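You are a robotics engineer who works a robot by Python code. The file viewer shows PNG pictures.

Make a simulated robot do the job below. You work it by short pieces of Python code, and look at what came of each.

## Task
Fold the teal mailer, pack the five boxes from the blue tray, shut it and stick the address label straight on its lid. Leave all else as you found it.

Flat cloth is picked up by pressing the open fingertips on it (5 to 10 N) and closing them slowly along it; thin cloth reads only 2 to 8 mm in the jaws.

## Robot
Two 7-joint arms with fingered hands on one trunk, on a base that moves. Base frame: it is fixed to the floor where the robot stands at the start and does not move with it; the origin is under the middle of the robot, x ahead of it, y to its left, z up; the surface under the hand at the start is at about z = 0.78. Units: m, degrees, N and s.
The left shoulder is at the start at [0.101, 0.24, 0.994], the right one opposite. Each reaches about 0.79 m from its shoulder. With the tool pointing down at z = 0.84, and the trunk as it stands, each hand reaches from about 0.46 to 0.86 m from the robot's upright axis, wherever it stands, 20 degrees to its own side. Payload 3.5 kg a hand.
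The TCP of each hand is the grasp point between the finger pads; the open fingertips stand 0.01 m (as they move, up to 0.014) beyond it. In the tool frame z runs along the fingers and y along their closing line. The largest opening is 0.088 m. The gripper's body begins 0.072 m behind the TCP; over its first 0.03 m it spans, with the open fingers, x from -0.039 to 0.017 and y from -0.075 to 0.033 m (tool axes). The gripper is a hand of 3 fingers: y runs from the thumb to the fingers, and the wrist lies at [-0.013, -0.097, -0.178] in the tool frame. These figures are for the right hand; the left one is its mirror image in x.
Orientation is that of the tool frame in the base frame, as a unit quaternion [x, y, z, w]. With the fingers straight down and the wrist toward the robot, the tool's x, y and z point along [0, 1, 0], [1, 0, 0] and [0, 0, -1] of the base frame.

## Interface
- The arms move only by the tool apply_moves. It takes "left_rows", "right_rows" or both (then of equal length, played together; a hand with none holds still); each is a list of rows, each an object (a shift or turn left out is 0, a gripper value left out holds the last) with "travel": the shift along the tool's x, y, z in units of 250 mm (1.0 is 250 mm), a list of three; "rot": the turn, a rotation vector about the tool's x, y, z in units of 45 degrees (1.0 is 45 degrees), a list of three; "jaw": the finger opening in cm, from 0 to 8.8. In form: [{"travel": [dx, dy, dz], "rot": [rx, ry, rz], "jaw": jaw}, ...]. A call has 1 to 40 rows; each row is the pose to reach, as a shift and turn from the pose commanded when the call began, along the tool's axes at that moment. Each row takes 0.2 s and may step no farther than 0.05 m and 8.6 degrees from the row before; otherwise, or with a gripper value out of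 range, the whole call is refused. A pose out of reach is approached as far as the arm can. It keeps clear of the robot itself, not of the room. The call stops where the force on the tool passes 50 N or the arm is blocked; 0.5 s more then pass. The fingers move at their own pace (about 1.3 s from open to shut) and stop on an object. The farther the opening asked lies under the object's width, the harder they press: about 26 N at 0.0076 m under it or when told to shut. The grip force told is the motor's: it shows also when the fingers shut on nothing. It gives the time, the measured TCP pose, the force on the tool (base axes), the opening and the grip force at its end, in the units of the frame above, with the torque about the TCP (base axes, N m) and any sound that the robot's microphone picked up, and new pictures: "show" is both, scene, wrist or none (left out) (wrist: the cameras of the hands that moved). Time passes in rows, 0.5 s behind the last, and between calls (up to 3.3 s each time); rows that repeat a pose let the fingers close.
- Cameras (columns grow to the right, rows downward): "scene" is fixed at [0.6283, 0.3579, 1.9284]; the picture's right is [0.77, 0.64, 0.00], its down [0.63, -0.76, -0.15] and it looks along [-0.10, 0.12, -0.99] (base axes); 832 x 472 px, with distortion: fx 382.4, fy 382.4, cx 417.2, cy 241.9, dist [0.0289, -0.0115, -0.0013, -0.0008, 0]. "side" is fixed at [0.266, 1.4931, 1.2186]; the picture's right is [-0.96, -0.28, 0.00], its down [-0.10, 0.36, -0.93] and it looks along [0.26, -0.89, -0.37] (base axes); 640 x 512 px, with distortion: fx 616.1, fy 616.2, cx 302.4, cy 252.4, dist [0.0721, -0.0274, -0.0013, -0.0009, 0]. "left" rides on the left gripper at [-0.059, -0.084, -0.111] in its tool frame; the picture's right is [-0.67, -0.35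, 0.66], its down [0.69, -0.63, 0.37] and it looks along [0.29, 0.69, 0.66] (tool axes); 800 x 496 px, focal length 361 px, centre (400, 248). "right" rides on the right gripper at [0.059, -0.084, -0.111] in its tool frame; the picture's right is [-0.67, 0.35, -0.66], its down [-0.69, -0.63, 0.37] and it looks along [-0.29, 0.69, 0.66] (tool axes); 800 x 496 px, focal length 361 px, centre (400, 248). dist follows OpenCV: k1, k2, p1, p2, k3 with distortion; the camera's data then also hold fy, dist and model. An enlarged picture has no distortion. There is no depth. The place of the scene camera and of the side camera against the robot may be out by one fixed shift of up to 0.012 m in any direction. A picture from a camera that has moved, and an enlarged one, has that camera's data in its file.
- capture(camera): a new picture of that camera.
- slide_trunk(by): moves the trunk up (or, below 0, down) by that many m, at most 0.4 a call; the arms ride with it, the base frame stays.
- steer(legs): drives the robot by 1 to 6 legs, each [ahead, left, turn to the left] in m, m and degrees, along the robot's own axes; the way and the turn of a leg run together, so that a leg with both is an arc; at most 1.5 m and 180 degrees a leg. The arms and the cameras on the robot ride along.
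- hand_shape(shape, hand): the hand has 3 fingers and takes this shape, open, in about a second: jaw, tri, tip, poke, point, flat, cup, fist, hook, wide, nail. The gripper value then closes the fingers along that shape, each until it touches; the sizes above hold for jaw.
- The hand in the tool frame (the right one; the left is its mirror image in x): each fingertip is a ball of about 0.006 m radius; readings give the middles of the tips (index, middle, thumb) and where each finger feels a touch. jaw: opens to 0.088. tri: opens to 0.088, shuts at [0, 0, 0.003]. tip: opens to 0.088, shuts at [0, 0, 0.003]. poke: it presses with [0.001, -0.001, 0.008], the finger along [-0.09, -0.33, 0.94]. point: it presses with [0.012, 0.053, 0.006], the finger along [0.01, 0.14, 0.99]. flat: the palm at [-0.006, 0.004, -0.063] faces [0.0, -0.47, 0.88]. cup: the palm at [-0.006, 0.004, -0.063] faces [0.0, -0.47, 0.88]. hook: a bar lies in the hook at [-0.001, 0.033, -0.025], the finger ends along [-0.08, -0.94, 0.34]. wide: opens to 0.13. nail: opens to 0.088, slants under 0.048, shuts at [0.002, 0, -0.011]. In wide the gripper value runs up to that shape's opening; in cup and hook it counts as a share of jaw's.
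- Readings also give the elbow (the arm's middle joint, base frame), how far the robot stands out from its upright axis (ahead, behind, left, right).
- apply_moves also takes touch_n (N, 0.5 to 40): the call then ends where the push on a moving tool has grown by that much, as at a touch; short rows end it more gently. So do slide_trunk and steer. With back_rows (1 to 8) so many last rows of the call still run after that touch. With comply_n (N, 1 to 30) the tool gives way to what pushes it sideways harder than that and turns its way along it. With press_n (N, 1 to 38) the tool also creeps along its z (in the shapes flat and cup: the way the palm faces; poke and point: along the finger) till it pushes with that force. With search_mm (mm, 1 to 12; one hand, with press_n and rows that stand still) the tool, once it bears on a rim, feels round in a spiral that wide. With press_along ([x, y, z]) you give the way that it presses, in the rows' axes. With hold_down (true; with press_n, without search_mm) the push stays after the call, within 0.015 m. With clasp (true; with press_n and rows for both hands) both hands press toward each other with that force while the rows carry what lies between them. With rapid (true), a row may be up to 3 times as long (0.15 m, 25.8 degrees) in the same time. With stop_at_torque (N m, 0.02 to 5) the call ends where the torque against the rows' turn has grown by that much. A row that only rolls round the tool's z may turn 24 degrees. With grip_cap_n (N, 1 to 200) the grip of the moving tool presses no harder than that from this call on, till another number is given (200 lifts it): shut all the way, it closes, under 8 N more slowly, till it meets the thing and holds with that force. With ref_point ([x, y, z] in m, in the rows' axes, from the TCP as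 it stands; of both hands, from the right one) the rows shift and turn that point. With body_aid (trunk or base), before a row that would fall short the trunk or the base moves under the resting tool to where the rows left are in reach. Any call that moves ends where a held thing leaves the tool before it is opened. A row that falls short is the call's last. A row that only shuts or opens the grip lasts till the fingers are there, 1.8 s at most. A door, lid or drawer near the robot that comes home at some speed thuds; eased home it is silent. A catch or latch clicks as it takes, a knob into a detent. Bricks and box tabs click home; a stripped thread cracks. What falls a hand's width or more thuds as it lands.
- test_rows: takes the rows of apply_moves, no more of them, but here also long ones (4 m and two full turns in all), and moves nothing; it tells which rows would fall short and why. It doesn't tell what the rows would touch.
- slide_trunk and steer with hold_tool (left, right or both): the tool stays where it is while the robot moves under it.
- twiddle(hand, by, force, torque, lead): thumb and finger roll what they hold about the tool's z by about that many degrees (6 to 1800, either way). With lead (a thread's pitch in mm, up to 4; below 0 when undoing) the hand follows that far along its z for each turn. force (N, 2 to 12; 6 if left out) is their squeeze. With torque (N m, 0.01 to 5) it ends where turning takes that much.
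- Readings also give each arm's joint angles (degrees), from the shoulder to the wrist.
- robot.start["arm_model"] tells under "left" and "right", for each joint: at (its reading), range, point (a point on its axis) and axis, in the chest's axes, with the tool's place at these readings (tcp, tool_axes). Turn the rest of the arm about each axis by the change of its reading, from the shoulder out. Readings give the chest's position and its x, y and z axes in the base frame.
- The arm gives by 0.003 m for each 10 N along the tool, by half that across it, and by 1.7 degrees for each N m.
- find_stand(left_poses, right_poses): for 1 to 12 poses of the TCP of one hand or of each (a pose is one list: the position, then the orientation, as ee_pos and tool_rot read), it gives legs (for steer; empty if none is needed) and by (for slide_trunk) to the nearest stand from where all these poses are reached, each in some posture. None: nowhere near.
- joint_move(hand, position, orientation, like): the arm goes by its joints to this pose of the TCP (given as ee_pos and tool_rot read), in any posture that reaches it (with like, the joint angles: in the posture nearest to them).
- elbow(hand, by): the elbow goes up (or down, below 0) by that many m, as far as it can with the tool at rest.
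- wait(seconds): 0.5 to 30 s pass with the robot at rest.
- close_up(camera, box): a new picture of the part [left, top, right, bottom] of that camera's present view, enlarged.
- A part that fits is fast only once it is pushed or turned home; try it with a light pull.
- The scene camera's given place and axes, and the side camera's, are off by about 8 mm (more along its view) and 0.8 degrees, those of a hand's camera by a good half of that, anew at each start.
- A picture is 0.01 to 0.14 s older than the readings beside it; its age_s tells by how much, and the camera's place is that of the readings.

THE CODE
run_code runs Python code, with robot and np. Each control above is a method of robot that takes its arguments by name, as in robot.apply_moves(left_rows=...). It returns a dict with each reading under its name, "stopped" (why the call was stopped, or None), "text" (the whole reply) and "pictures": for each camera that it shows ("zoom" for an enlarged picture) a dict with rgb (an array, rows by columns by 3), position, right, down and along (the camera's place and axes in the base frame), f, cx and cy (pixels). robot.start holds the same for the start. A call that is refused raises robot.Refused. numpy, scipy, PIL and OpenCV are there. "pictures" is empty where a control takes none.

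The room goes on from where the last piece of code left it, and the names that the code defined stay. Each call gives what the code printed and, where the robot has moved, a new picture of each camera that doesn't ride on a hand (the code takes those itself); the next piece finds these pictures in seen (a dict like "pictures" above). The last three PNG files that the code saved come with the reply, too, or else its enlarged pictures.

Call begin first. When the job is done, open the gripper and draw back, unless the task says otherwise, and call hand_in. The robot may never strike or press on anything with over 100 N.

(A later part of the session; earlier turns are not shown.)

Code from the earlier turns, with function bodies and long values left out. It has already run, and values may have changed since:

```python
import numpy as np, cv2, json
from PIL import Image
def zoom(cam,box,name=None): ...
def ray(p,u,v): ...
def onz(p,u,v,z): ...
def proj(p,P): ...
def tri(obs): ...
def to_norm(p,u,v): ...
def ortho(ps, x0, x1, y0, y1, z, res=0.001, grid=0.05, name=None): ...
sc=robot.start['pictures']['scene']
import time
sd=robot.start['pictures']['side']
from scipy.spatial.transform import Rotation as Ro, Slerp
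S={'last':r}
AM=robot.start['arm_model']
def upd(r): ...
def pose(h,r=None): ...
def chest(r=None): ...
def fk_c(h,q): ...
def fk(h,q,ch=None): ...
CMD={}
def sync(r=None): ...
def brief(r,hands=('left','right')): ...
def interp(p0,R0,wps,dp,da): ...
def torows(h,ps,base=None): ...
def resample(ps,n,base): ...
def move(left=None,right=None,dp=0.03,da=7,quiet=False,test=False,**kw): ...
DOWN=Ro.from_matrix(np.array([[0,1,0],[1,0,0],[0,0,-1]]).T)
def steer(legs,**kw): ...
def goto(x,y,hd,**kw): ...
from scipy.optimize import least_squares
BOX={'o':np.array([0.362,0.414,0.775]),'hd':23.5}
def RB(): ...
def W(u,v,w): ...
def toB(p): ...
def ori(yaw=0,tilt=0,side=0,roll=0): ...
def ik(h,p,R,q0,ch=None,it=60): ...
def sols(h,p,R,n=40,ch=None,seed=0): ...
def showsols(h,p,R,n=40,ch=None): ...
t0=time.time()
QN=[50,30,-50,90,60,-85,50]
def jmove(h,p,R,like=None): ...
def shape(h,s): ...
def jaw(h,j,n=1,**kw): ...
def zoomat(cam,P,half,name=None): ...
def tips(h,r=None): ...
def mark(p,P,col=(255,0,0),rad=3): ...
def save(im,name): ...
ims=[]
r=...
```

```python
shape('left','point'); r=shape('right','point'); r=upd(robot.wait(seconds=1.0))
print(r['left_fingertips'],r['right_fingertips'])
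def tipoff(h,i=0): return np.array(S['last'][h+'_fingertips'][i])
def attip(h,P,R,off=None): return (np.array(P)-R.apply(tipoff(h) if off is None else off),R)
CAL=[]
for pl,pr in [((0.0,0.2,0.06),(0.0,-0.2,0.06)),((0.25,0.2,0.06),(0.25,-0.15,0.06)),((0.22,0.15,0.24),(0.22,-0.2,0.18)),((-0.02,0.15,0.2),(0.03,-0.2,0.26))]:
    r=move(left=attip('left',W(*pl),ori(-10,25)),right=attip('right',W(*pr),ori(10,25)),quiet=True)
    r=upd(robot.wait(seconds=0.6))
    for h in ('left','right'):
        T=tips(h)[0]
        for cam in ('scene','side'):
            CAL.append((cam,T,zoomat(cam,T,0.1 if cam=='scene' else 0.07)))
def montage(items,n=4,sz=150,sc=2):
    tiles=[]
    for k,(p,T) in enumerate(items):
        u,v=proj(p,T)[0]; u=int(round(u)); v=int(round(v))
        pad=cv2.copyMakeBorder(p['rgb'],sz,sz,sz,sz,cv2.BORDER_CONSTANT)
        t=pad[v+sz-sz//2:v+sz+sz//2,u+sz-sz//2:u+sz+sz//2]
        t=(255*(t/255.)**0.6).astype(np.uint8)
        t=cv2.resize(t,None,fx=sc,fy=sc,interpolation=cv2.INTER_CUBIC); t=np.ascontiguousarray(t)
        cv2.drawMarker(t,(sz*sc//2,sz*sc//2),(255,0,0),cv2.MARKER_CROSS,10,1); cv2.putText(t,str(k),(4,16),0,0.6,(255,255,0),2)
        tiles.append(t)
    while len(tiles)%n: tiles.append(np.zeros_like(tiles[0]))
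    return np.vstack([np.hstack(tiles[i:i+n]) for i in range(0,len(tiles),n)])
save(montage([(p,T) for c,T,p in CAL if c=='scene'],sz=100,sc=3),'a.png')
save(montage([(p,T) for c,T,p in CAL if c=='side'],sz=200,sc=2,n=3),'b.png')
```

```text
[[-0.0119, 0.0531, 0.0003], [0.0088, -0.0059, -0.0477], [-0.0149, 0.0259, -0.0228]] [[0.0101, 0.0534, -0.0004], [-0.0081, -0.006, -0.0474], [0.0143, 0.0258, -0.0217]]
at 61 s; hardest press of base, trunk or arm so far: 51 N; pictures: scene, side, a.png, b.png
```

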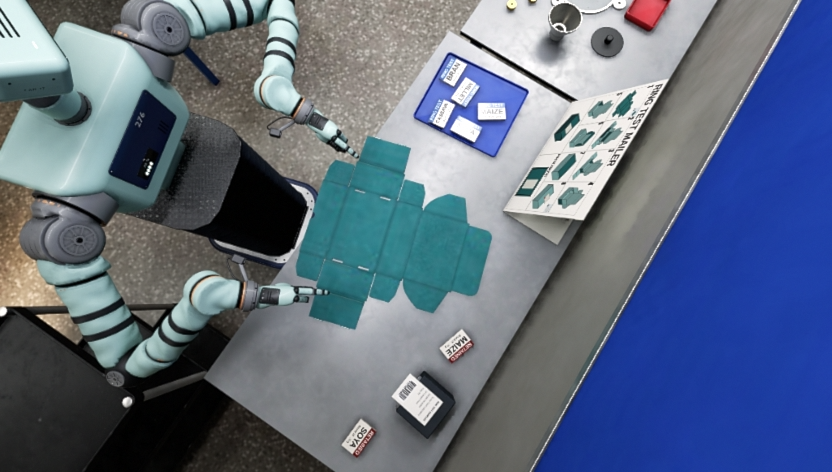

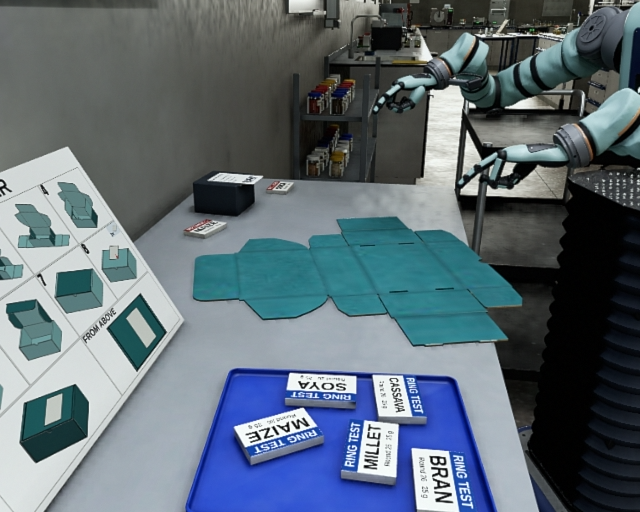

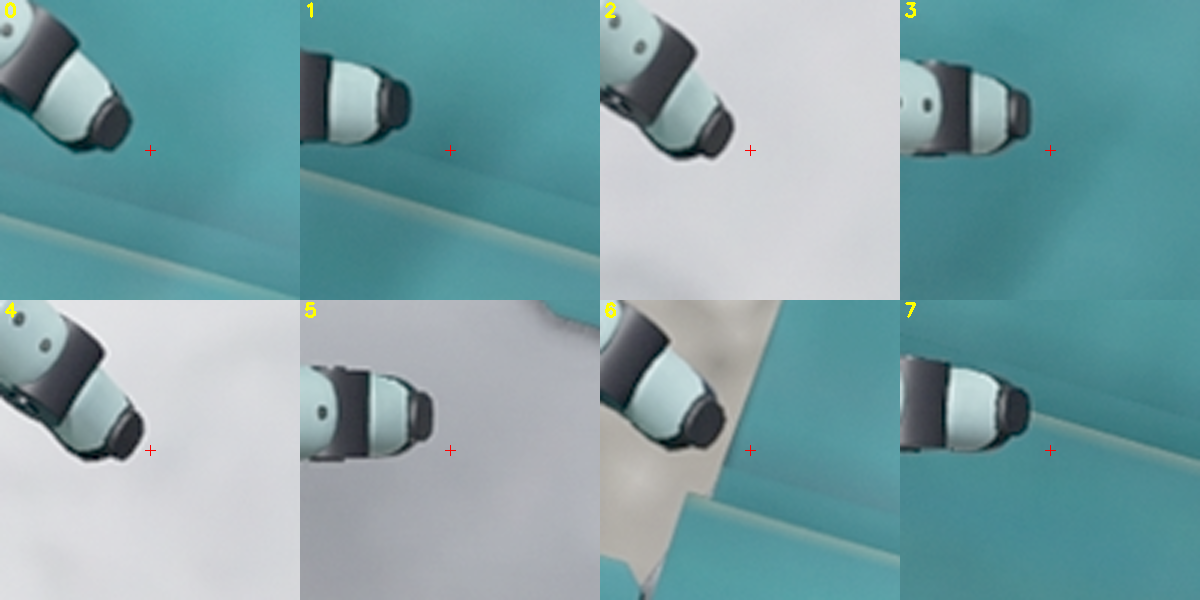

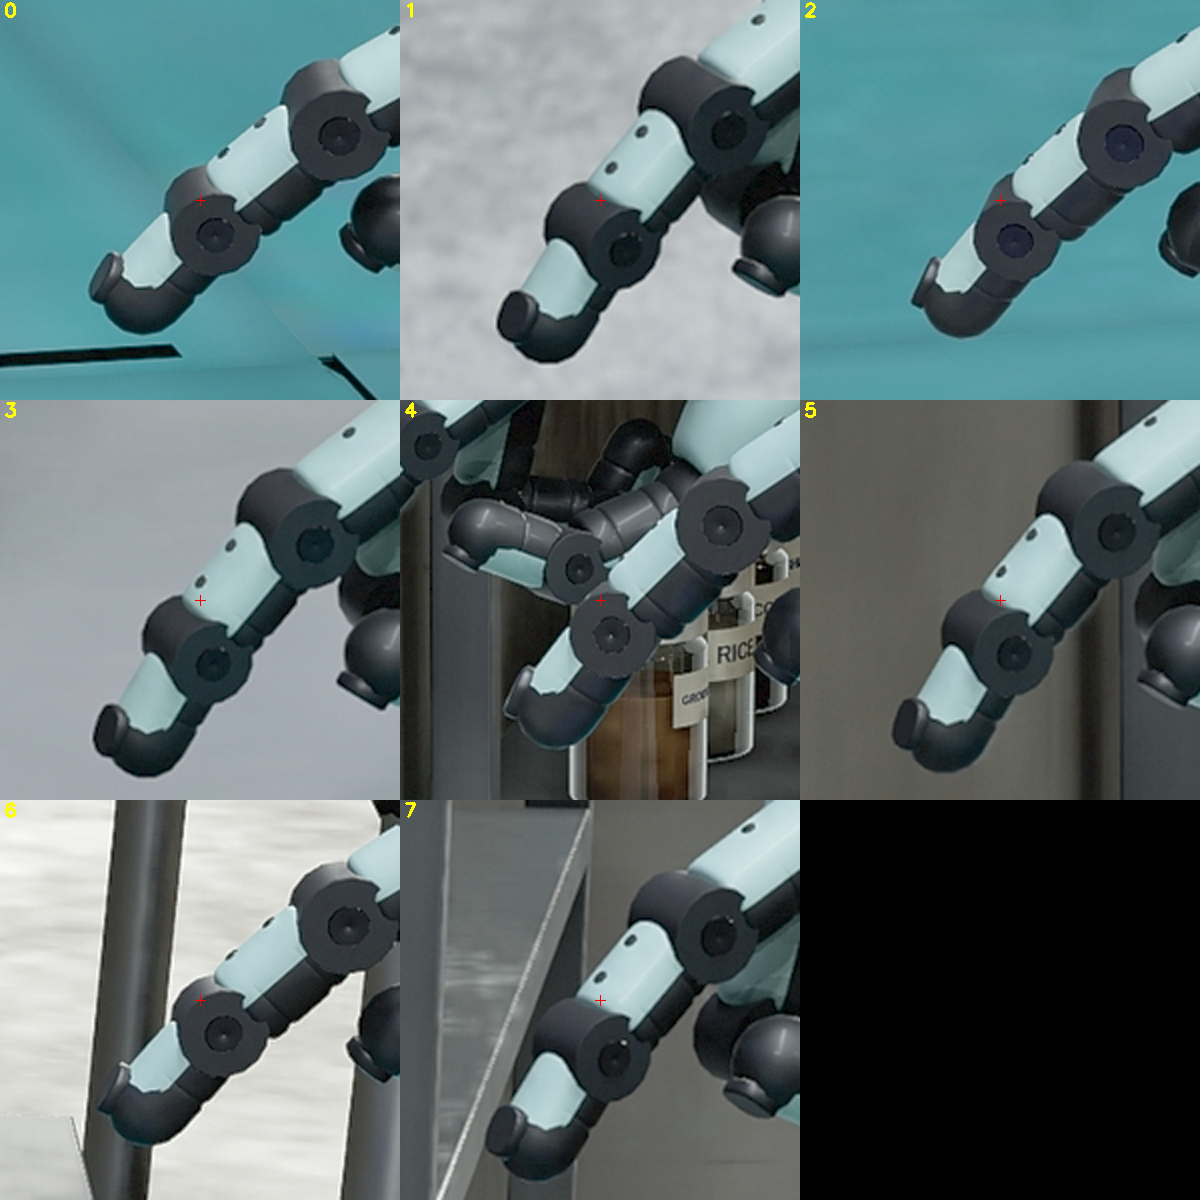

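```python
r=shape('right','poke'); r=shape('left','poke'); r=upd(robot.wait(seconds=1.0))
def touch(h,d,n=2.0,step=0.002,quiet=True,**kw):
    p,R=CMD[h]
    return move(**{h:(p+np.array(d),R)},dp=step,touch_n=n,quiet=quiet,**kw)
HT=[]
for h,uv in (('right',(0.17,-0.22)),('right',(0.0,-0.06)),('left',(0.17,0.24)),('left',(0.0,0.06))):
    R=ori(0,0)
    move(**{h:attip(h,W(*uv,0.08),R)},quiet=True)
    move(**{h:attip(h,W(*uv,0.025),R)},quiet=True)
    r=touch(h,[0,0,-0.04],2.0,0.0015)
    print(h,uv,tips(h)[0].round(4),r[h+'_wrist_force'],r['stopped'],r[h+'_fingertips'][0])
    move(**{h:attip(h,W(*uv,0.1),R)},quiet=True)
    if uv[0]==0: move(**{h:attip(h,W(0.05,np.sign(uv[1])*0.3,0.2),R)},quiet=True)
print(r['text'])
```

```text
right (0.17, -0.22) [0.6034 0.2803 0.7859] [-0.3, 0.2, 1.6] stopped in row 12 (right hand): the force on the tool changed by as much as was asked; the commanded pose now lies on the row's line, as far along as the tool got [0.002, 0.0017, 0.0026]
right (0.0, -0.06) [0.3866 0.3583 0.7898] [-0.3, 0.4, -0.5] stopped in row 10 (right hand): the force on the tool changed by as much as was asked; the commanded pose now lies on the row's line, as far along as the tool got [0.002, 0.0017, 0.0026]
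left (0.17, 0.24) [0.4208 0.701  0.7868] [-0.3, 0.8, 1.5] stopped in row 12 (left hand): the force on the tool changed by as much as was asked; the commanded pose now lies on the row's line, as far along as the tool got [-0.0018, -0.0009, 0.0027]
left (0.0, 0.06) [0.3387 0.4697 0.7908] [-0.6, 0.3, 0.1] stopped in row 9 (left hand): the force on the tool changed by as much as was asked; the commanded pose now lies on the row's line, as far along as the tool got [-0.0017, -0.0008, 0.0016]
time_s: 95.4
left_ee_pos: [0.3387, 0.4716, 0.7924]
left_tool_rot: [0.548, 0.837, 0.0, 0.002]
left_wrist_force: [-0.6, 0.3, 0.1]
left_ft_torque: [0.0, -0.03, -0.01]
left_width: 0.0002
left_gripper_force: 0.0
left_shape: poke
left_fingertips: [[-0.0017, -0.0008, 0.0016], [0.0073, -0.0032, -0.0388], [-0.0047, -0.0033, -0.0336]]
left_joint angles: [51.2, 28.4, -58.3, 92.8, 44.4, -90.8, 96.1]
left_elbow: [0.0108, 0.6148, 0.9834]
right_ee_pos: [0.5241, 0.1559, 0.9775]
right_tool_rot: [0.548, 0.836, 0.002, -0.001]
right_wrist_force: [0.0, 0.5, -0.4]
right_ft_torque: [0.0, -0.02, -0.02]
right_width: 0.0
right_gripper_force: 0.0
right_shape: poke
right_fingertips: [[0.002, 0.0017, 0.0026], [-0.0064, -0.0028, -0.0388], [0.0044, -0.0022, -0.0346]]
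right_joint angles: [43.9, 49.2, -13.7, 100.6, 75.5, -104.8, 62.0]
right_elbow: [0.2759, -0.0937, 1.0309]
left joints allow a turn about the tool's z of: [130.0, -90.0]
trunk travel left (down, up): [-0.244, 0.21]
robot x, y, heading: [-0.1178, 0.2064, 23.2]
stands out: [0.609, 0.258, 0.391, 0.514]
chest position: [-0.1108, 0.2087, 1.1689]
chest axes: [[0.9114, 0.3933, -0.1211], [-0.3962, 0.9182, 0.0007], [0.1114, 0.0473, 0.9926]]
hardest press of base, trunk or arm so far: 51 N
stops so far: 1
stopped in row 9 (left hand): the force on the tool changed by as much as was asked; the commanded pose now lies on the row's line, as far along as the tool got
at 99 s; hardest press of base, trunk or arm so far: 51 N; pictures: scene, side
```

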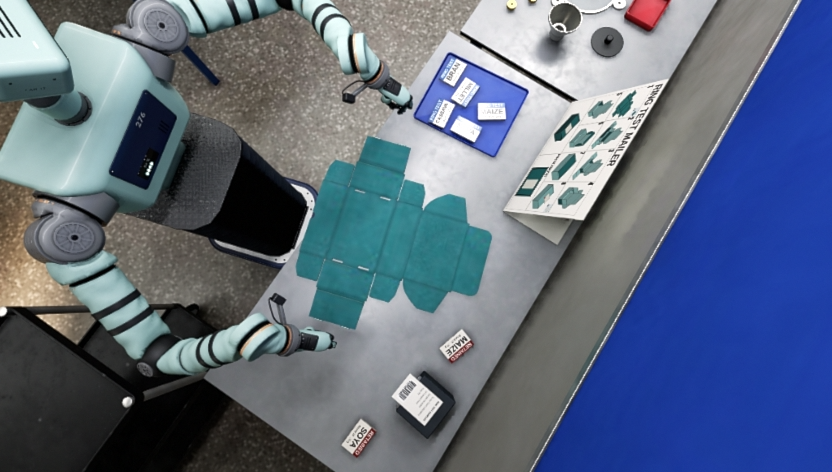

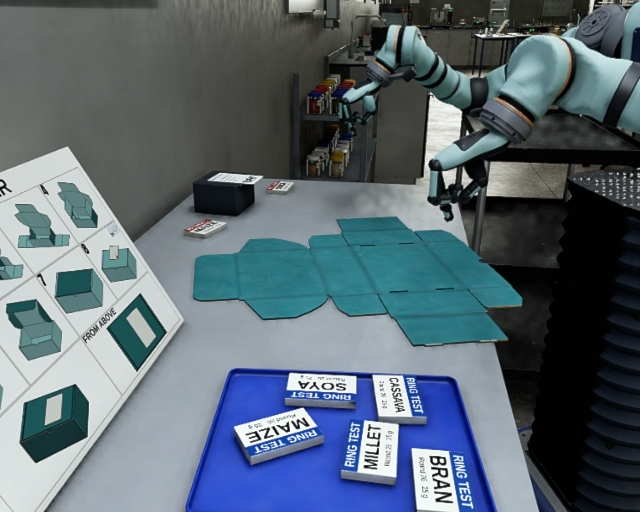

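```python
side_c=[(146,291),(149,321),(162,296),(148,334),(158,306),(146,330),(148,303),(145,339)]
scene_c=[(87,112),(62,103),(88,119),(83,112),(98,121),(87,115),(80,109),(80,110)]
OBS=[]
for cam,cs,half,scl in (('scene',scene_c,150,3),('side',side_c,200,2)):
    for (c,T,p),(a,b) in zip([x for x in CAL if x[0]==cam],cs):
        u,v=np.round(proj(p,T)[0]); OBS.append((cam,T,p,np.array([u+(a-half)/scl,v+(b-half)/scl])))
fs=[(362,743),(416,867),(706,592),(760,717),(70,814),(164,1031),(958,429),(1052,646),(100,427),(654,184)]
fd=[(301,718),(355,837),(620,572),(675,691),(24,791),(119,996),(859,415),(950,620),(51,414),(574,181)]
o2w=lambda c,r:[0.8-r*0.0006,0.75-c*0.0006,0.783]
FE=[(proj(sc,o2w(*a))[0],proj(sd,o2w(*b))[0]) for a,b in zip(fs,fd)]
def corr(p,x):
    q=dict(p); R=Ro.from_rotvec(x[3:6]); q['position']=np.array(p['position'])+x[:3]
    for k in('right','down','along'): q[k]=R.apply(p[k])
    return q
def res(x):
    X={'scene':x[:6],'side':x[6:12]}; e=[]
    for cam,T,p,uv in OBS:
        q=corr(p,X[cam]); d=(T-q['position'])@q['along']
        e+=list((proj(q,T)[0]-uv)*d/p['f']/0.0008)
    for a,b in FE:
        P=onz(corr(sc,X['scene']),*a,0.783); q=corr(sd,X['side']); d=(P-q['position'])@q['along']
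        e+=list((proj(q,P)[0]-b)*d/q['f']/0.0008)
    for k in X: e+=list(X[k][:3]/0.012)+list(X[k][3:]/0.014)
    return np.array(e)
o=least_squares(res,np.zeros(12)); print(o.x.round(4)); print((o.fun*0.8).round(1))
CX={'scene':o.x[:6],'side':o.x[6:]}
_zoom=zoom
def zoom(cam,box,name=None):
    p=_zoom(cam,box,name)
    return corr(p,CX[cam]) if cam in CX else p
def cap(cam):
    p=robot.capture(camera=cam)['pictures'][cam]
    return corr(p,CX[cam]) if cam in CX else p
SC=corr(sc,CX['scene']); SD=corr(sd,CX['side'])
def zoomat(cam,P,half,name=None):
    p={'scene':SC,'side':SD}[cam] if cam in('scene','side') else cap(cam)
    u,v=proj(p,P)[0]; d=(np.array(P)-p['position'])@p['along']; s=half*p['f']/d
    H,Wd=p['rgb'].shape[:2]; sx=s*Wd/H
    u=np.clip(u,sx,Wd-sx) if 2*sx<Wd else Wd/2; v=np.clip(v,s,H-s) if 2*s<H else H/2
    return zoom(cam,[int(max(0,u-sx)),int(max(0,v-s)),int(min(Wd,u+sx)),int(min(H,v+s))],name)
for a,b in FE: print(onz(SC,*a,0.783).round(4))
```

```text
[ 0.0007 -0.0024 -0.0018  0.0051 -0.0099  0.004  -0.0027  0.0035  0.0075
 -0.0085 -0.0016 -0.0042]
[-0.9 -1.4  0.9  0.4 -0.8 -0.1 -1.3  0.3 -0.3 -0.4 -0.8  0.3  1.4 -0.7
  0.4  0.2  0.1  0.7 -1.3  0.7 -0.2 -0.3  0.4 -1.7  0.2 -0.2  0.6 -0.1
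 -0.8  0.3 -0.9 -0.8  0.5 -0.2  0.1  0.2  0.5 -0.8  0.1 -0.2 -1.  -0.6
  0.7  0.4  0.   0.3  0.7  0.7  0.8  0.7 -0.5  0.8  0.  -0.2 -0.1  0.3
 -0.6  0.2 -0.2  0.2  0.5 -0.5 -0.1 -0.2]
[0.3664 0.5346 0.783 ]
[0.2926 0.5019 0.783 ]
[0.4576 0.3292 0.783 ]
[0.3832 0.2967 0.783 ]
[0.3231 0.7093 0.783 ]
[0.1941 0.6521 0.783 ]
[0.5557 0.1788 0.783 ]
[0.4264 0.1224 0.783 ]
[0.5546 0.6929 0.783 ]
[0.7016 0.3613 0.783 ]
at 99 s; hardest press of base, trunk or arm so far: 51 N; pictures: none, as the robot has not moved
```

```python
P4=np.array([onz(SC,*a,0.783) for a,b in FE[:4]])
cen=P4.mean(0); dv=(P4[0]+P4[1]-P4[2]-P4[3])/2
BOX['o']=np.array([cen[0],cen[1],0.78]); BOX['hd']=np.degrees(np.arctan2(dv[1],dv[0]))-90
print(BOX,np.linalg.norm(dv))
def plane(ps,O,A,Bv,a0,a1,b0,b1,res=0.001,grid=0.02,name=None,gamma=1.0):
    # rows: A from a1 (top) to a0; columns: Bv from b1 (left) to b0
    As=np.arange(a1,a0,-res); Bs=np.arange(b1,b0,-res)
    X,Y=np.meshgrid(As,Bs,indexing='ij')
    P=O+X.reshape(-1,1)*A+Y.reshape(-1,1)*Bv
    out=np.zeros(X.shape+(3,),np.uint8)
    for p in ps:
        uv=proj(p,P).reshape(X.shape+(2,)).astype(np.float32)
        dep=((P-np.array(p['position']))@np.array(p['along'])).reshape(X.shape)
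        h,w=p['rgb'].shape[:2]
        m=(uv[...,0]>1)&(uv[...,0]<w-2)&(uv[...,1]>1)&(uv[...,1]<h-2)&(dep>0)
        im=cv2.remap(p['rgb'],uv[...,0],uv[...,1],cv2.INTER_CUBIC); out[m]=im[m]
    out=np.ascontiguousarray((255*(out/255.)**gamma).astype(np.uint8))
    if grid:
        ov=out.copy(); ga=np.arange(np.ceil(a0/grid)*grid,a1,grid); gb=np.arange(np.ceil(b0/grid)*grid,b1,grid)
        for x in ga: r=int(round((a1-x)/res)); cv2.line(ov,(0,r),(out.shape[1],r),(255,255,0),1)
        for y in gb: c=int(round((b1-y)/res)); cv2.line(ov,(c,0),(c,out.shape[0]),(255,255,0),1)
        out=cv2.addWeighted(ov,0.22,out,0.78,0)
        for x in ga: r=int(round((a1-x)/res)); cv2.putText(out,'%d'%round(x*1000),(2,r-2),0,0.38,(255,60,60),1)
        for y in gb: c=int(round((b1-y)/res)); cv2.putText(out,'%d'%round(y*1000),(c+1,12),0,0.38,(255,60,60),1)
    if name: save(out,name)
    return out
def top(u0,u1,v0,v1,w=0.003,res=0.0005,name=None,grid=0.02,ps=None,gamma=1.0):
    if ps is None:
        uv=proj(SC,[W(u,v,w) for u in(u0,u1) for v in (v0,v1)]); lo=np.maximum(uv.min(0)-3,0); hi=np.minimum(uv.max(0)+3,[832,472])
        nx=int(np.ceil((hi[0]-lo[0])/200)); ny=int(np.ceil((hi[1]-lo[1])/110)); ps=[]
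        for i in range(nx):
            for j in range(ny):
                a=lo+(hi-lo)*[i/nx,j/ny]-3; b=lo+(hi-lo)*[(i+1)/nx,(j+1)/ny]+3
                ps.append(zoom('scene',[int(max(a[0],0)),int(max(a[1],0)),int(min(b[0],832)),int(min(b[1],472))]))
    return plane(ps,W(0,0,w),RB().apply([1,0,0]),RB().apply([0,1,0]),u0,u1,v0,v1,res,grid,name,gamma)
top(-0.2,0.42,-0.32,0.32,res=0.0005,name='a.png');
```

```text
{'o': array([0.3749381 , 0.41560087, 0.78      ]), 'hd': np.float64(23.867418783093427)} 0.2245531353490754
at 99 s; hardest press of base, trunk or arm so far: 51 N; pictures: a.png
```

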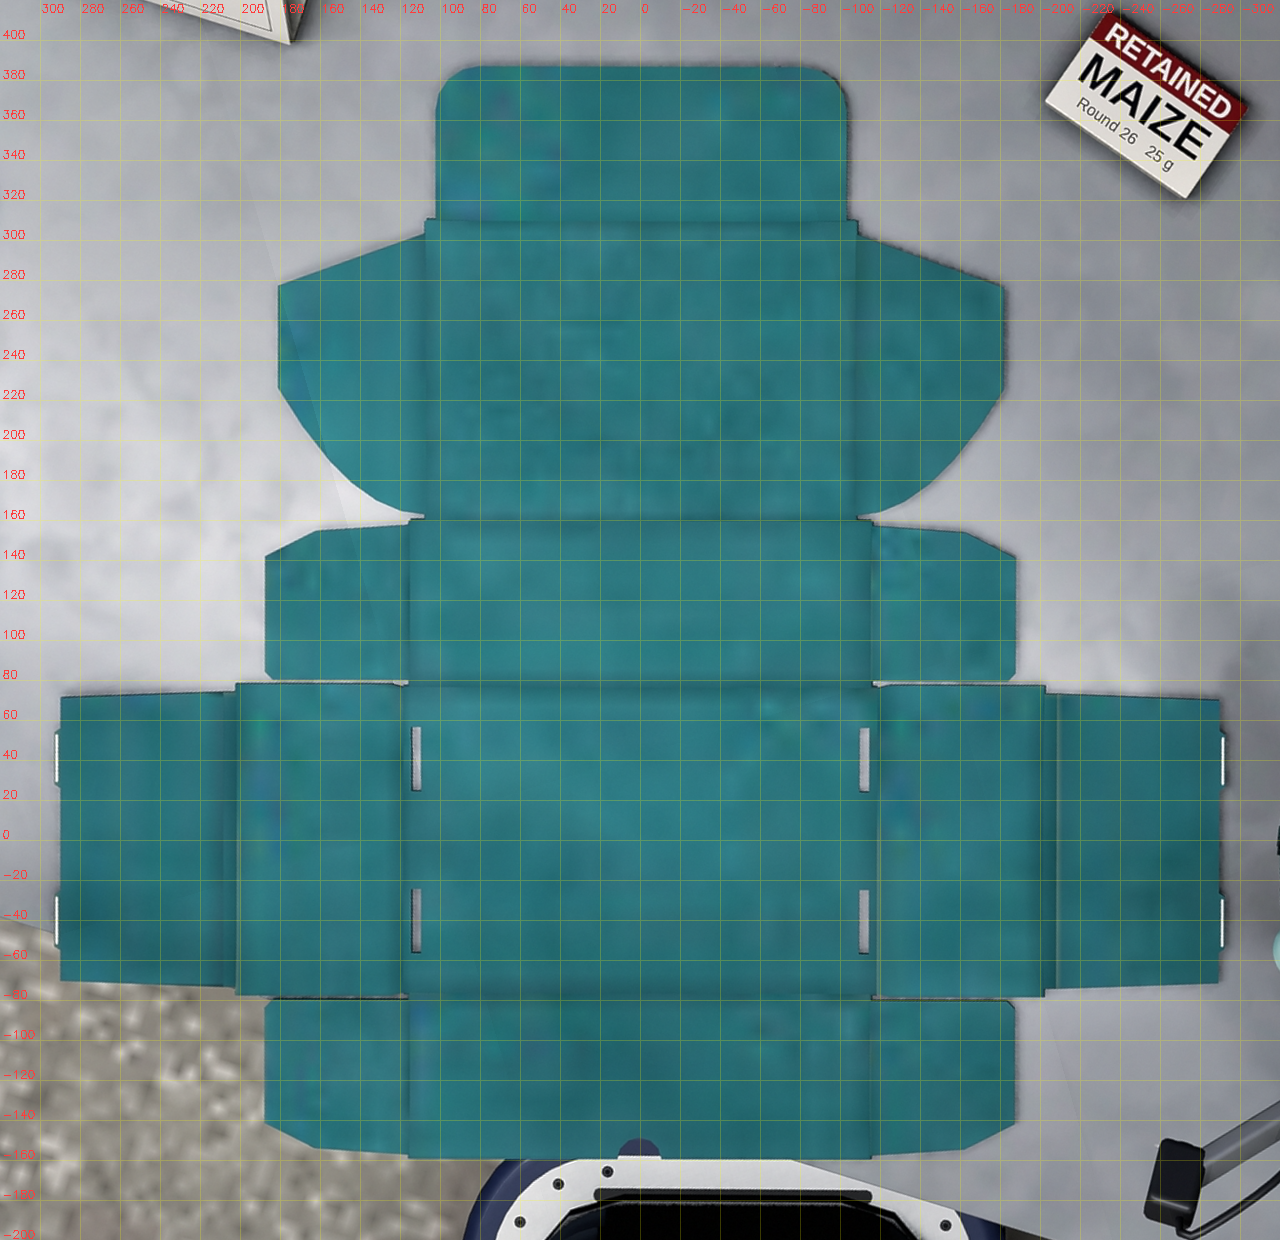

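```python
def chk(h,wps,q0=None,ch=None,verbose=True):
    q=np.array(q0 if q0 is not None else S['last'][h+'_joint angles'],float); rg=np.array(AM[h]['range'])
    if isinstance(wps,tuple): wps=[wps]
    p0,R0=CMD[h]; worst=99; bad=0
    for w in wps:
        for p,R,j in interp(p0,R0,[w],0.03,8):
            q,e=ik(h,p,R,q,ch); bad=max(bad,e); worst=min(worst,np.minimum(q-rg[:,0],rg[:,1]-q).min())
        p0,R0=p,R
        if verbose: print('  ',h,q.round().astype(int).tolist(),'elbow',toB(fk(h,q,ch)[2][3]).round(2),'err',round(e,4))
    print(h,'margin',round(worst),'err',round(bad,4)); return q
shape('right','jaw'); r=shape('left','flat'); r=upd(robot.wait(seconds=0.7)); print(r['left_fingertips'],r['right_fingertips'])
chk('right',[(W(0.015,-0.03,0.1),ori(85,0)),(W(0.015,-0.03,0.012),ori(85,0))])
off=np.array([0,0.082,-0.012])
for yaw in (0,-20,-40):
    print(yaw)
    chk('left',[attip('left',W(-0.19,0.08,0.1),ori(yaw,25),off),attip('left',W(-0.19,0.08,-0.015),ori(yaw,30),off),attip('left',W(-0.145,0.08,-0.015),ori(yaw,30),off),attip('left',W(-0.08,0.08,0.07),ori(yaw,20),off),attip('left',W(-0.04,0.08,0.06),ori(yaw,0),off)])
```

```text
[[-0.0098, 0.0807, -0.0187], [0.009, 0.0896, -0.0165], [-0.0334, 0.0477, -0.0392]] [[0.0051, 0.049, 0.0022], [-0.0105, 0.0503, 0.0027], [0.0, -0.0498, 0.0005]]
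   right [58, 19, -28, 68, 98, -96, -21] elbow [-0.23 -0.27  0.23] err 0
   right [54, 14, -28, 56, 91, -86, -36] elbow [-0.24 -0.25  0.2 ] err 0
right margin 37 err 0
0
   left [-48, -13, -42, 135, -36, -35, 23] elbow [-0.7   0.14  0.19] err 0
   left [-41, -13, -28, 108, -96, -12, 81] elbow [-0.68  0.15  0.16] err 0
   left [-34, -17, -24, 106, -70, -12, 54] elbow [-0.65  0.14  0.15] err 0
   left [-17, -14, -29, 123, -19, -60, 31] elbow [-0.58  0.16  0.11] err 0
   left [5, -20, -17, 119, 4, -101, 37] elbow [-0.48  0.14  0.1 ] err 0
left margin 3 err 0.0009
-20
   left [-46, -17, -24, 141, 31, -50, -33] elbow [-0.69  0.13  0.18] err 0
   left [-35, 0, -22, 114, 40, -14, -47] elbow [-0.67  0.23  0.14] err 0
   left [-28, -5, -17, 111, 40, -20, -44] elbow [-0.64  0.21  0.12] err 0
   left [-16, -20, -10, 127, 24, -65, -15] elbow [-0.57  0.14  0.11] err 0
   left [7, -20, -4, 121, 24, -105, 11] elbow [-0.46  0.14  0.1 ] err 0
left margin 3 err 0.0112
-40
   left [-20, 31, -23, 140, 37, -47, 3] elbow [-0.6   0.39  0.14] err 0
   left [-16, 34, -34, 113, 33, -10, -15] elbow [-0.58  0.4   0.14] err 0
   left [-8, 33, -34, 109, 36, -12, -12] elbow [-0.54  0.4   0.13] err 0
   left [2, 31, -23, 123, 46, -55, 10] elbow [-0.48  0.39  0.12] err 0
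   left [22, 31, -25, 117, 62, -90, 31] elbow [-0.38  0.38  0.14] err 0
left margin 3 err 0
at 102 s; hardest press of base, trunk or arm so far: 51 N; pictures: scene, side
```

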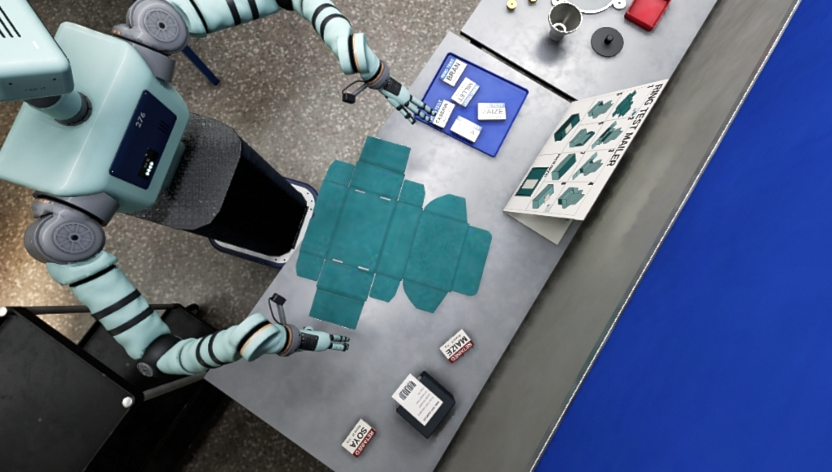

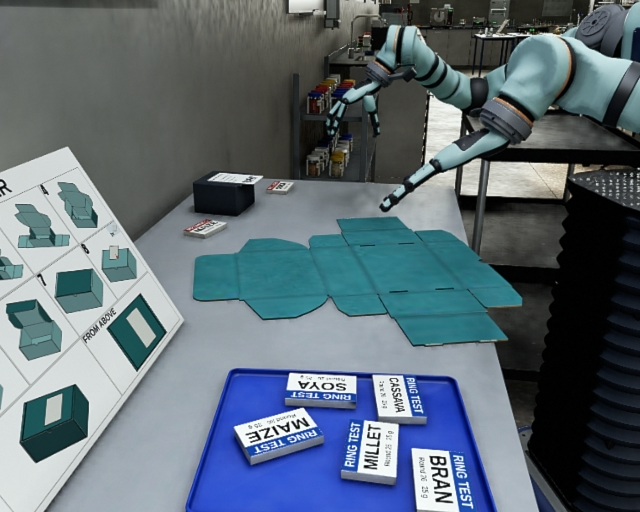

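```python
def stand(D,v=0,dh=0,**kw):
    p=W(-D,v,0); return goto(p[0],p[1],BOX['hd']+dh,**kw)
r=stand(0.61)
chk('right',[(W(0.015,-0.03,0.1),ori(80,0)),(W(0.015,-0.03,0.012),ori(80,0))])
offL=np.array(S['last']['left_fingertips'][1])
for yaw in (-40,-50):
    wp=[attip('left',W(-0.19,0.10,0.1),ori(yaw,25),offL),attip('left',W(-0.19,0.10,-0.015),ori(yaw,30),offL),attip('left',W(-0.145,0.08,-0.015),ori(yaw,30),offL),attip('left',W(-0.08,0.08,0.07),ori(yaw,20),offL),attip('left',W(-0.04,0.08,0.06),ori(yaw,0),offL)]
    chk('left',wp); move(left=wp,test=True)
move(right=[(W(0.015,-0.03,0.1),ori(80,0)),(W(0.015,-0.03,0.012),ori(80,0))],test=True);
```

```text
[-0.1876, 0.1661, 23.7] None
   right [73, 12, -24, 33, 94, -87, -38] elbow [-0.26 -0.22  0.29] err 0
   right [77, 4, -24, 6, 94, -72, -63] elbow [-0.27 -0.17  0.3 ] err 0.0166
right margin 4 err 0.0166
   left [3, 54, -36, 132, 22, -35, 37] elbow [-0.55  0.47  0.19] err 0
   left [-1, 42, -40, 105, 5, -6, 24] elbow [-0.58  0.43  0.15] err 0
   left [8, 39, -43, 99, 8, -8, 26] elbow [-0.53  0.41  0.14] err 0
   left [29, 51, -49, 111, 34, -35, 39] elbow [-0.44  0.45  0.2 ] err 0
   left [51, 52, -60, 104, 65, -57, 39] elbow [-0.35  0.43  0.27] err 0
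left margin 12 err 0
every row is in reach
left fingertips at the last pose, as now bent (base frame): [[0.293, 0.457, 0.845], [0.305, 0.473, 0.84], [0.252, 0.443, 0.863]]
   left [8, 61, -37, 127, 46, -24, 12] elbow [-0.53  0.49  0.22] err 0
   left [13, 53, -55, 101, 38, 6, -4] elbow [-0.51  0.46  0.19] err 0
   left [22, 49, -59, 95, 40, 5, -1] elbow [-0.47  0.44  0.18] err 0
   left [37, 57, -56, 105, 57, -23, 13] elbow [-0.41  0.46  0.24] err 0
   left [56, 55, -65, 98, 78, -48, 18] elbow [-0.34  0.43  0.29] err 0
left margin 17 err 0
every row is in reach
left fingertips at the last pose, as now bent (base frame): [[0.29, 0.459, 0.845], [0.305, 0.473, 0.84], [0.248, 0.453, 0.863]]
right hand would fall short: row 14, 15 (row 14: the arm is stretched; short by 0.006 m and 0.0 degrees; the last pose is in reach with the trunk moved by -0.1 m; with body_aid the robot looks for a place from which the rows are in reach)
right fingertips at the last pose, as now bent (base frame): [[0.384, 0.44, 0.791], [0.399, 0.444, 0.79], [0.413, 0.345, 0.792]]
at 104 s; hardest press of base, trunk or arm so far: 51 N; pictures: scene, side
```

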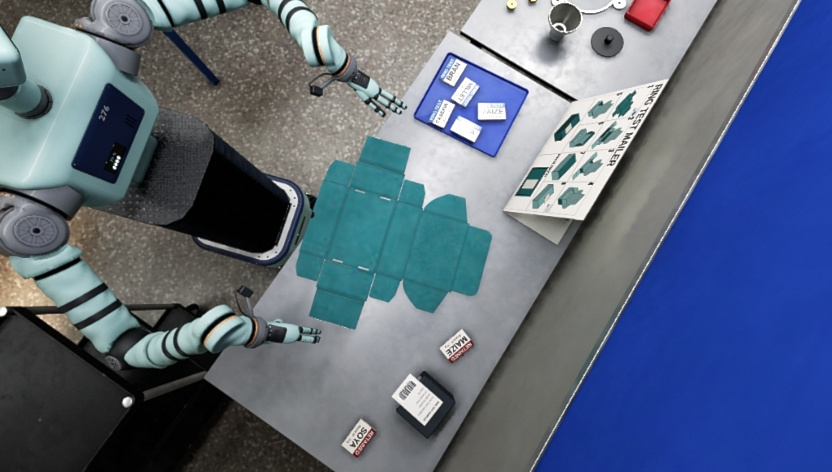

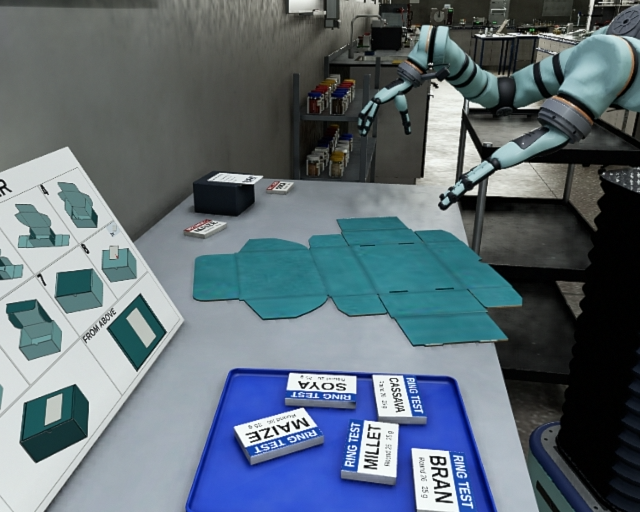

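```python
r=stand(0.59,0,12)
wr=[(W(0.015,-0.03,0.1),ori(80,0)),(W(0.015,-0.03,0.022),ori(80,0))]
chk('right',wr)
yaw=-48
wp=[attip('left',W(-0.20,0.11,0.1),ori(yaw,25),offL),attip('left',W(-0.19,0.10,-0.015),ori(yaw,30),offL),attip('left',W(-0.145,0.08,-0.015),ori(yaw,30),offL),attip('left',W(-0.08,0.08,0.07),ori(yaw,20),offL),attip('left',W(-0.04,0.08,0.06),ori(yaw,0),offL)]
chk('left',wp); t=move(left=wp,test=True)
if 'every row' in t['text']:
    move(left=wp[0])
    move(right=wr)
    r=touch('right',[0,0,-0.02],2.0,0.0015,quiet=False)
    print(toB(tips('right')).round(4))
```

```text
[-0.1628, 0.174, 36.4] None
   right [51, 31, -21, 72, 96, -93, -16] elbow [-0.23 -0.28  0.22] err 0
   right [48, 26, -20, 63, 90, -85, -29] elbow [-0.25 -0.26  0.2 ] err 0
right margin 45 err 0
   left [18, 54, -46, 125, 53, -30, 5] elbow [-0.57  0.48  0.2 ] err 0
   left [26, 47, -68, 98, 52, 4, -15] elbow [-0.53  0.46  0.18] err 0
   left [33, 41, -70, 91, 53, 3, -13] elbow [-0.48  0.44  0.17] err 0
   left [41, 42, -56, 101, 63, -32, 4] elbow [-0.44  0.44  0.2 ] err 0
   left [58, 38, -61, 92, 78, -58, 16] elbow [-0.37  0.42  0.25] err 0
left margin 17 err 0
every row is in reach
left fingertips at the last pose, as now bent (base frame): [[0.292, 0.458, 0.845], [0.306, 0.473, 0.84], [0.25, 0.451, 0.863]]
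left: p=[0.0778, 0.4566, 0.8263] F=[0.2, 0.2, -0.1] w=0.0001 g=0.1 q=[18.2, 54.4, -46.5, 125.4, 51.6, -29.2, 6.1]
  > left joints allow a turn about the tool's z of: [20.0, -70.0]
right: p=[0.3987, 0.3936, 0.8016] F=[0.0, 0.2, 0.7] w=0.0822 g=0.1 q=[46.9, 26.1, -20.1, 64.2, 89.6, -84.7, -28.2]
  > right joints allow a turn about the tool's z of: [170.0, -40.0]
right: p=[0.3982, 0.393, 0.7918] F=[0.0, 0.7, 0.1] w=0.0822 g=0.0 q=[46.6, 25.6, -20.1, 62.9, 89.0, -83.6, -29.8]
  > right joints allow a turn about the tool's z of: [170.0, -30.0]
  > stopped in row 10 (right hand): the force on the tool changed by as much as was asked; the commanded pose now lies on the row's line, as far along as the tool got
[[ 0.0157  0.0191  0.0098]
 [ 0.0297  0.0178  0.0087]
 [ 0.0034 -0.0791  0.0111]]
at 114 s; hardest press of base, trunk or arm so far: 51 N; pictures: scene, side
```

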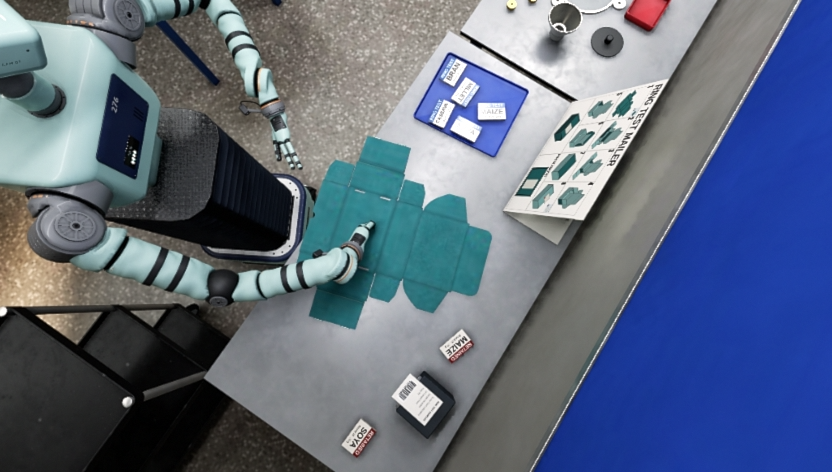

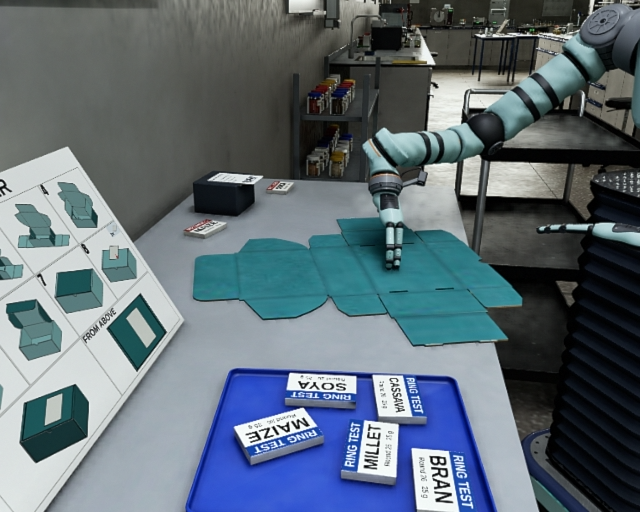

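```python
def hold(h,n=10,rows=8,**kw):
    r=upd(robot.apply_moves(**{h+'_rows':[{}]*rows},press_n=n,hold_down=True,**kw)); CMD[h]=pose(h); brief(r,(h,)); return r
r=hold('right',10); print(toB(tips('right')).round(4))
def fw(th,r=0.066,v=0.075,d=0.008):
    t=np.radians(th); return W(-0.077-r*np.cos(t)-d*np.sin(t),v,0.0015+r*np.sin(t)-d*np.cos(t))
def fwp(th,**k):
    tilt=np.interp(th,[0,30,90,130],[30,30,15,-5]); return attip('left',fw(th,**k),ori(-48,tilt),offL)
move(left=[attip('left',W(-0.19,0.11,-0.016),ori(yaw,30),offL),attip('left',W(-0.143,0.075,-0.016),ori(yaw,30),offL)],dp=0.02)
r=move(left=[fwp(t) for t in range(0,46,5)],dp=0.006); brief(r,('right',))
zoomat('side',W(-0.08,0.05,0.04),0.12,'a.png');
```

```text
right: p=[0.3992, 0.3932, 0.7906] F=[-0.4, -2.6, 12.4] w=0.0878 g=0.1 q=[46.5, 25.3, -19.5, 62.1, 89.3, -82.6, -31.5]
  > left_mean force: [-0.18, 0.19, -0.16]
  > right_mean force: [0.11, -1.77, 8.79]
  > right_still pressing with: 10
  > right_touch: [-, [-0.0067, 0.0531, 0.0102], -]
  > right joints allow a turn about the tool's z of: [170.0, -30.0]
[[ 0.0167  0.0189  0.0094]
 [ 0.0308  0.0172  0.0074]
 [ 0.0044 -0.0809  0.0078]]
left: p=[0.148, 0.4449, 0.7048] F=[-0.4, -0.1, -0.4] w=0.0001 g=0.2 q=[32.6, 40.2, -69.0, 90.9, 49.6, 1.5, -9.2]
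  > right_still pressing with: 10
  > right_touch: [-, [-0.0061, 0.0533, 0.0101], -]
  > left joints allow a turn about the tool's z of: [250.0, -50.0]
left: p=[0.156, 0.4531, 0.7667] F=[-3.4, -1.5, -2.9] w=0.0001 g=0.0 q=[30.7, 42.4, -57.7, 103.1, 51.8, -18.8, -0.8]
  > left_touch: [-, [0.0124, 0.0893, -0.0196], -]
  > right_still pressing with: 10
  > right_touch: [-, [-0.0076, 0.0542, 0.0088], [0.0026, -0.0538, 0.0056]]
  > left joints allow a turn about the tool's z of: [10.0, -60.0]
right: p=[0.3995, 0.3952, 0.7959] F=[4.0, 0.1, 11.5] w=0.0799 g=0.1 q=[47.0, 25.7, -20.0, 62.9, 89.1, -83.6, -29.6]
  > left_touch: [-, [0.0124, 0.0893, -0.0196], -]
  > right_still pressing with: 10
  > right_touch: [-, [-0.0076, 0.0542, 0.0088], [0.0026, -0.0538, 0.0056]]
  > left joints allow a turn about the tool's z of: [10.0, -60.0]
at 122 s; hardest press of base, trunk or arm so far: 51 N; pictures: scene, side, a.png
```

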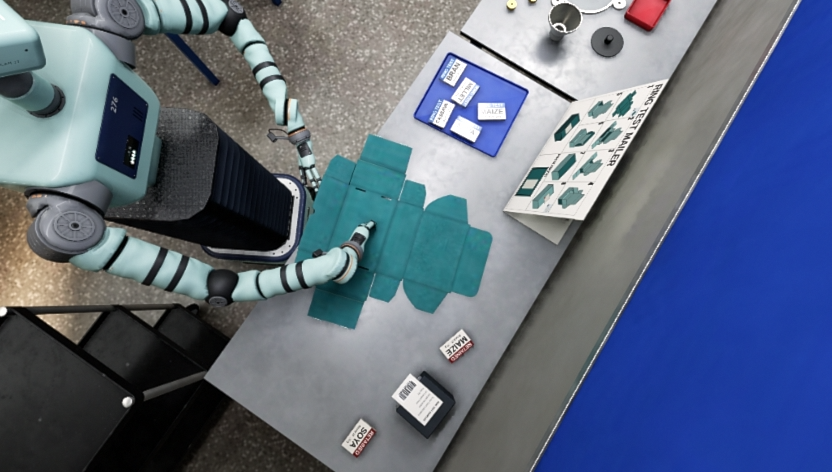

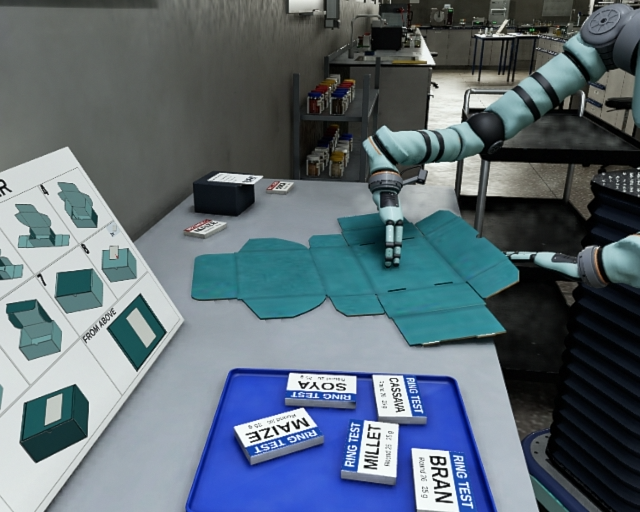

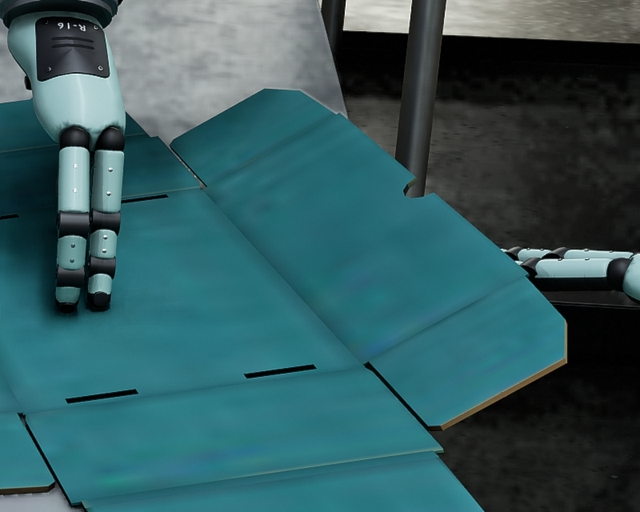

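```python
r=hold('right',17); print(toB(tips('right')).round(4))
r=move(left=[fwp(t) for t in range(50,91,5)],dp=0.006); brief(r,('right',))
r=upd(robot.wait(seconds=1.0)); print(r['left_mean force'])
def wire(p,segs,im=None,col=(255,0,0)):
    im=np.ascontiguousarray(p['rgb'].copy()) if im is None else im
    for s in segs:
        uv=proj(p,s)
        cv2.polylines(im,[np.round(uv*16).astype(np.int32)],False,col,1,cv2.LINE_AA,4)
    return im
def fwseg(th):
    t=np.radians(th); e=lambda r,v: W(-0.077-r*np.cos(t),v,0.0015+r*np.sin(t))
    return [e(0,0.116),e(0.0825,0.116),e(0.0825,-0.116),e(0,-0.116)]
z=zoomat('side',W(-0.08,0.05,0.04),0.12); save(wire(z,[fwseg(90)]),'a.png')
r=move(left=[fwp(t) for t in range(85,34,-5)],dp=0.008)
z=zoomat('side',W(-0.08,0.05,0.04),0.12); save(wire(z,[fwseg(t) for t in (30,45,60,75)]),'b.png')
```

```text
right: p=[0.3991, 0.3944, 0.7944] F=[2.4, -3.1, 14.3] w=0.0778 g=0.1 q=[46.6, 25.4, -19.7, 62.4, 89.2, -82.7, -31.1]
  > left_mean force: [-1.23, -0.29, -4.36]
  > left_touch: [-, [0.0118, 0.0945, -0.025], -]
  > right_mean force: [1.7, -1.74, 13.87]
  > right_still pressing with: 17
  > right_touch: [-, [-0.0067, 0.052, 0.0098], [0.004, -0.0518, 0.0068]]
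  > right joints allow a turn about the tool's z of: [160.0, -30.0]
[[ 0.0171  0.02    0.0131]
 [ 0.0306  0.0189  0.0127]
 [ 0.0041 -0.0753  0.0126]]
left: p=[0.1876, 0.4728, 0.8091] F=[-2.9, -1.4, -1.1] w=0.0001 g=0.0 q=[41.7, 41.4, -55.2, 103.3, 62.8, -41.4, 10.0]
  > left_touch: [-, [0.0121, 0.097, -0.0177], -]
  > right_still pressing with: 17
  > right_touch: [-, [-0.0067, 0.0529, 0.009], [0.0041, -0.0505, 0.0064]]
  > left joints allow a turn about the tool's z of: [250.0, -90.0]
right: p=[0.4005, 0.3936, 0.7918] F=[1.0, -1.5, 15.9] w=0.0775 g=0.1 q=[46.4, 25.3, -19.6, 62.1, 88.9, -82.1, -31.4]
  > left_touch: [-, [0.0121, 0.097, -0.0177], -]
  > right_still pressing with: 17
  > right_touch: [-, [-0.0067, 0.0529, 0.009], [0.0041, -0.0505, 0.0064]]
  > left joints allow a turn about the tool's z of: [250.0, -90.0]
[-2.66, -1.39, -0.62]
left: p=[0.1537, 0.448, 0.7532] F=[0.2, 0.0, 0.2] w=0.0001 g=0.1 q=[29.6, 41.7, -59.1, 100.4, 53.3, -12.8, -6.9]
  > right_still pressing with: 17
  > right_touch: [-, [-0.0071, 0.0532, 0.0105], [0.003, -0.0509, 0.006]]
  > left joints allow a turn about the tool's z of: [190.0, -50.0]
at 134 s; hardest press of base, trunk or arm so far: 51 N; pictures: scene, side, a.png, b.png
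```

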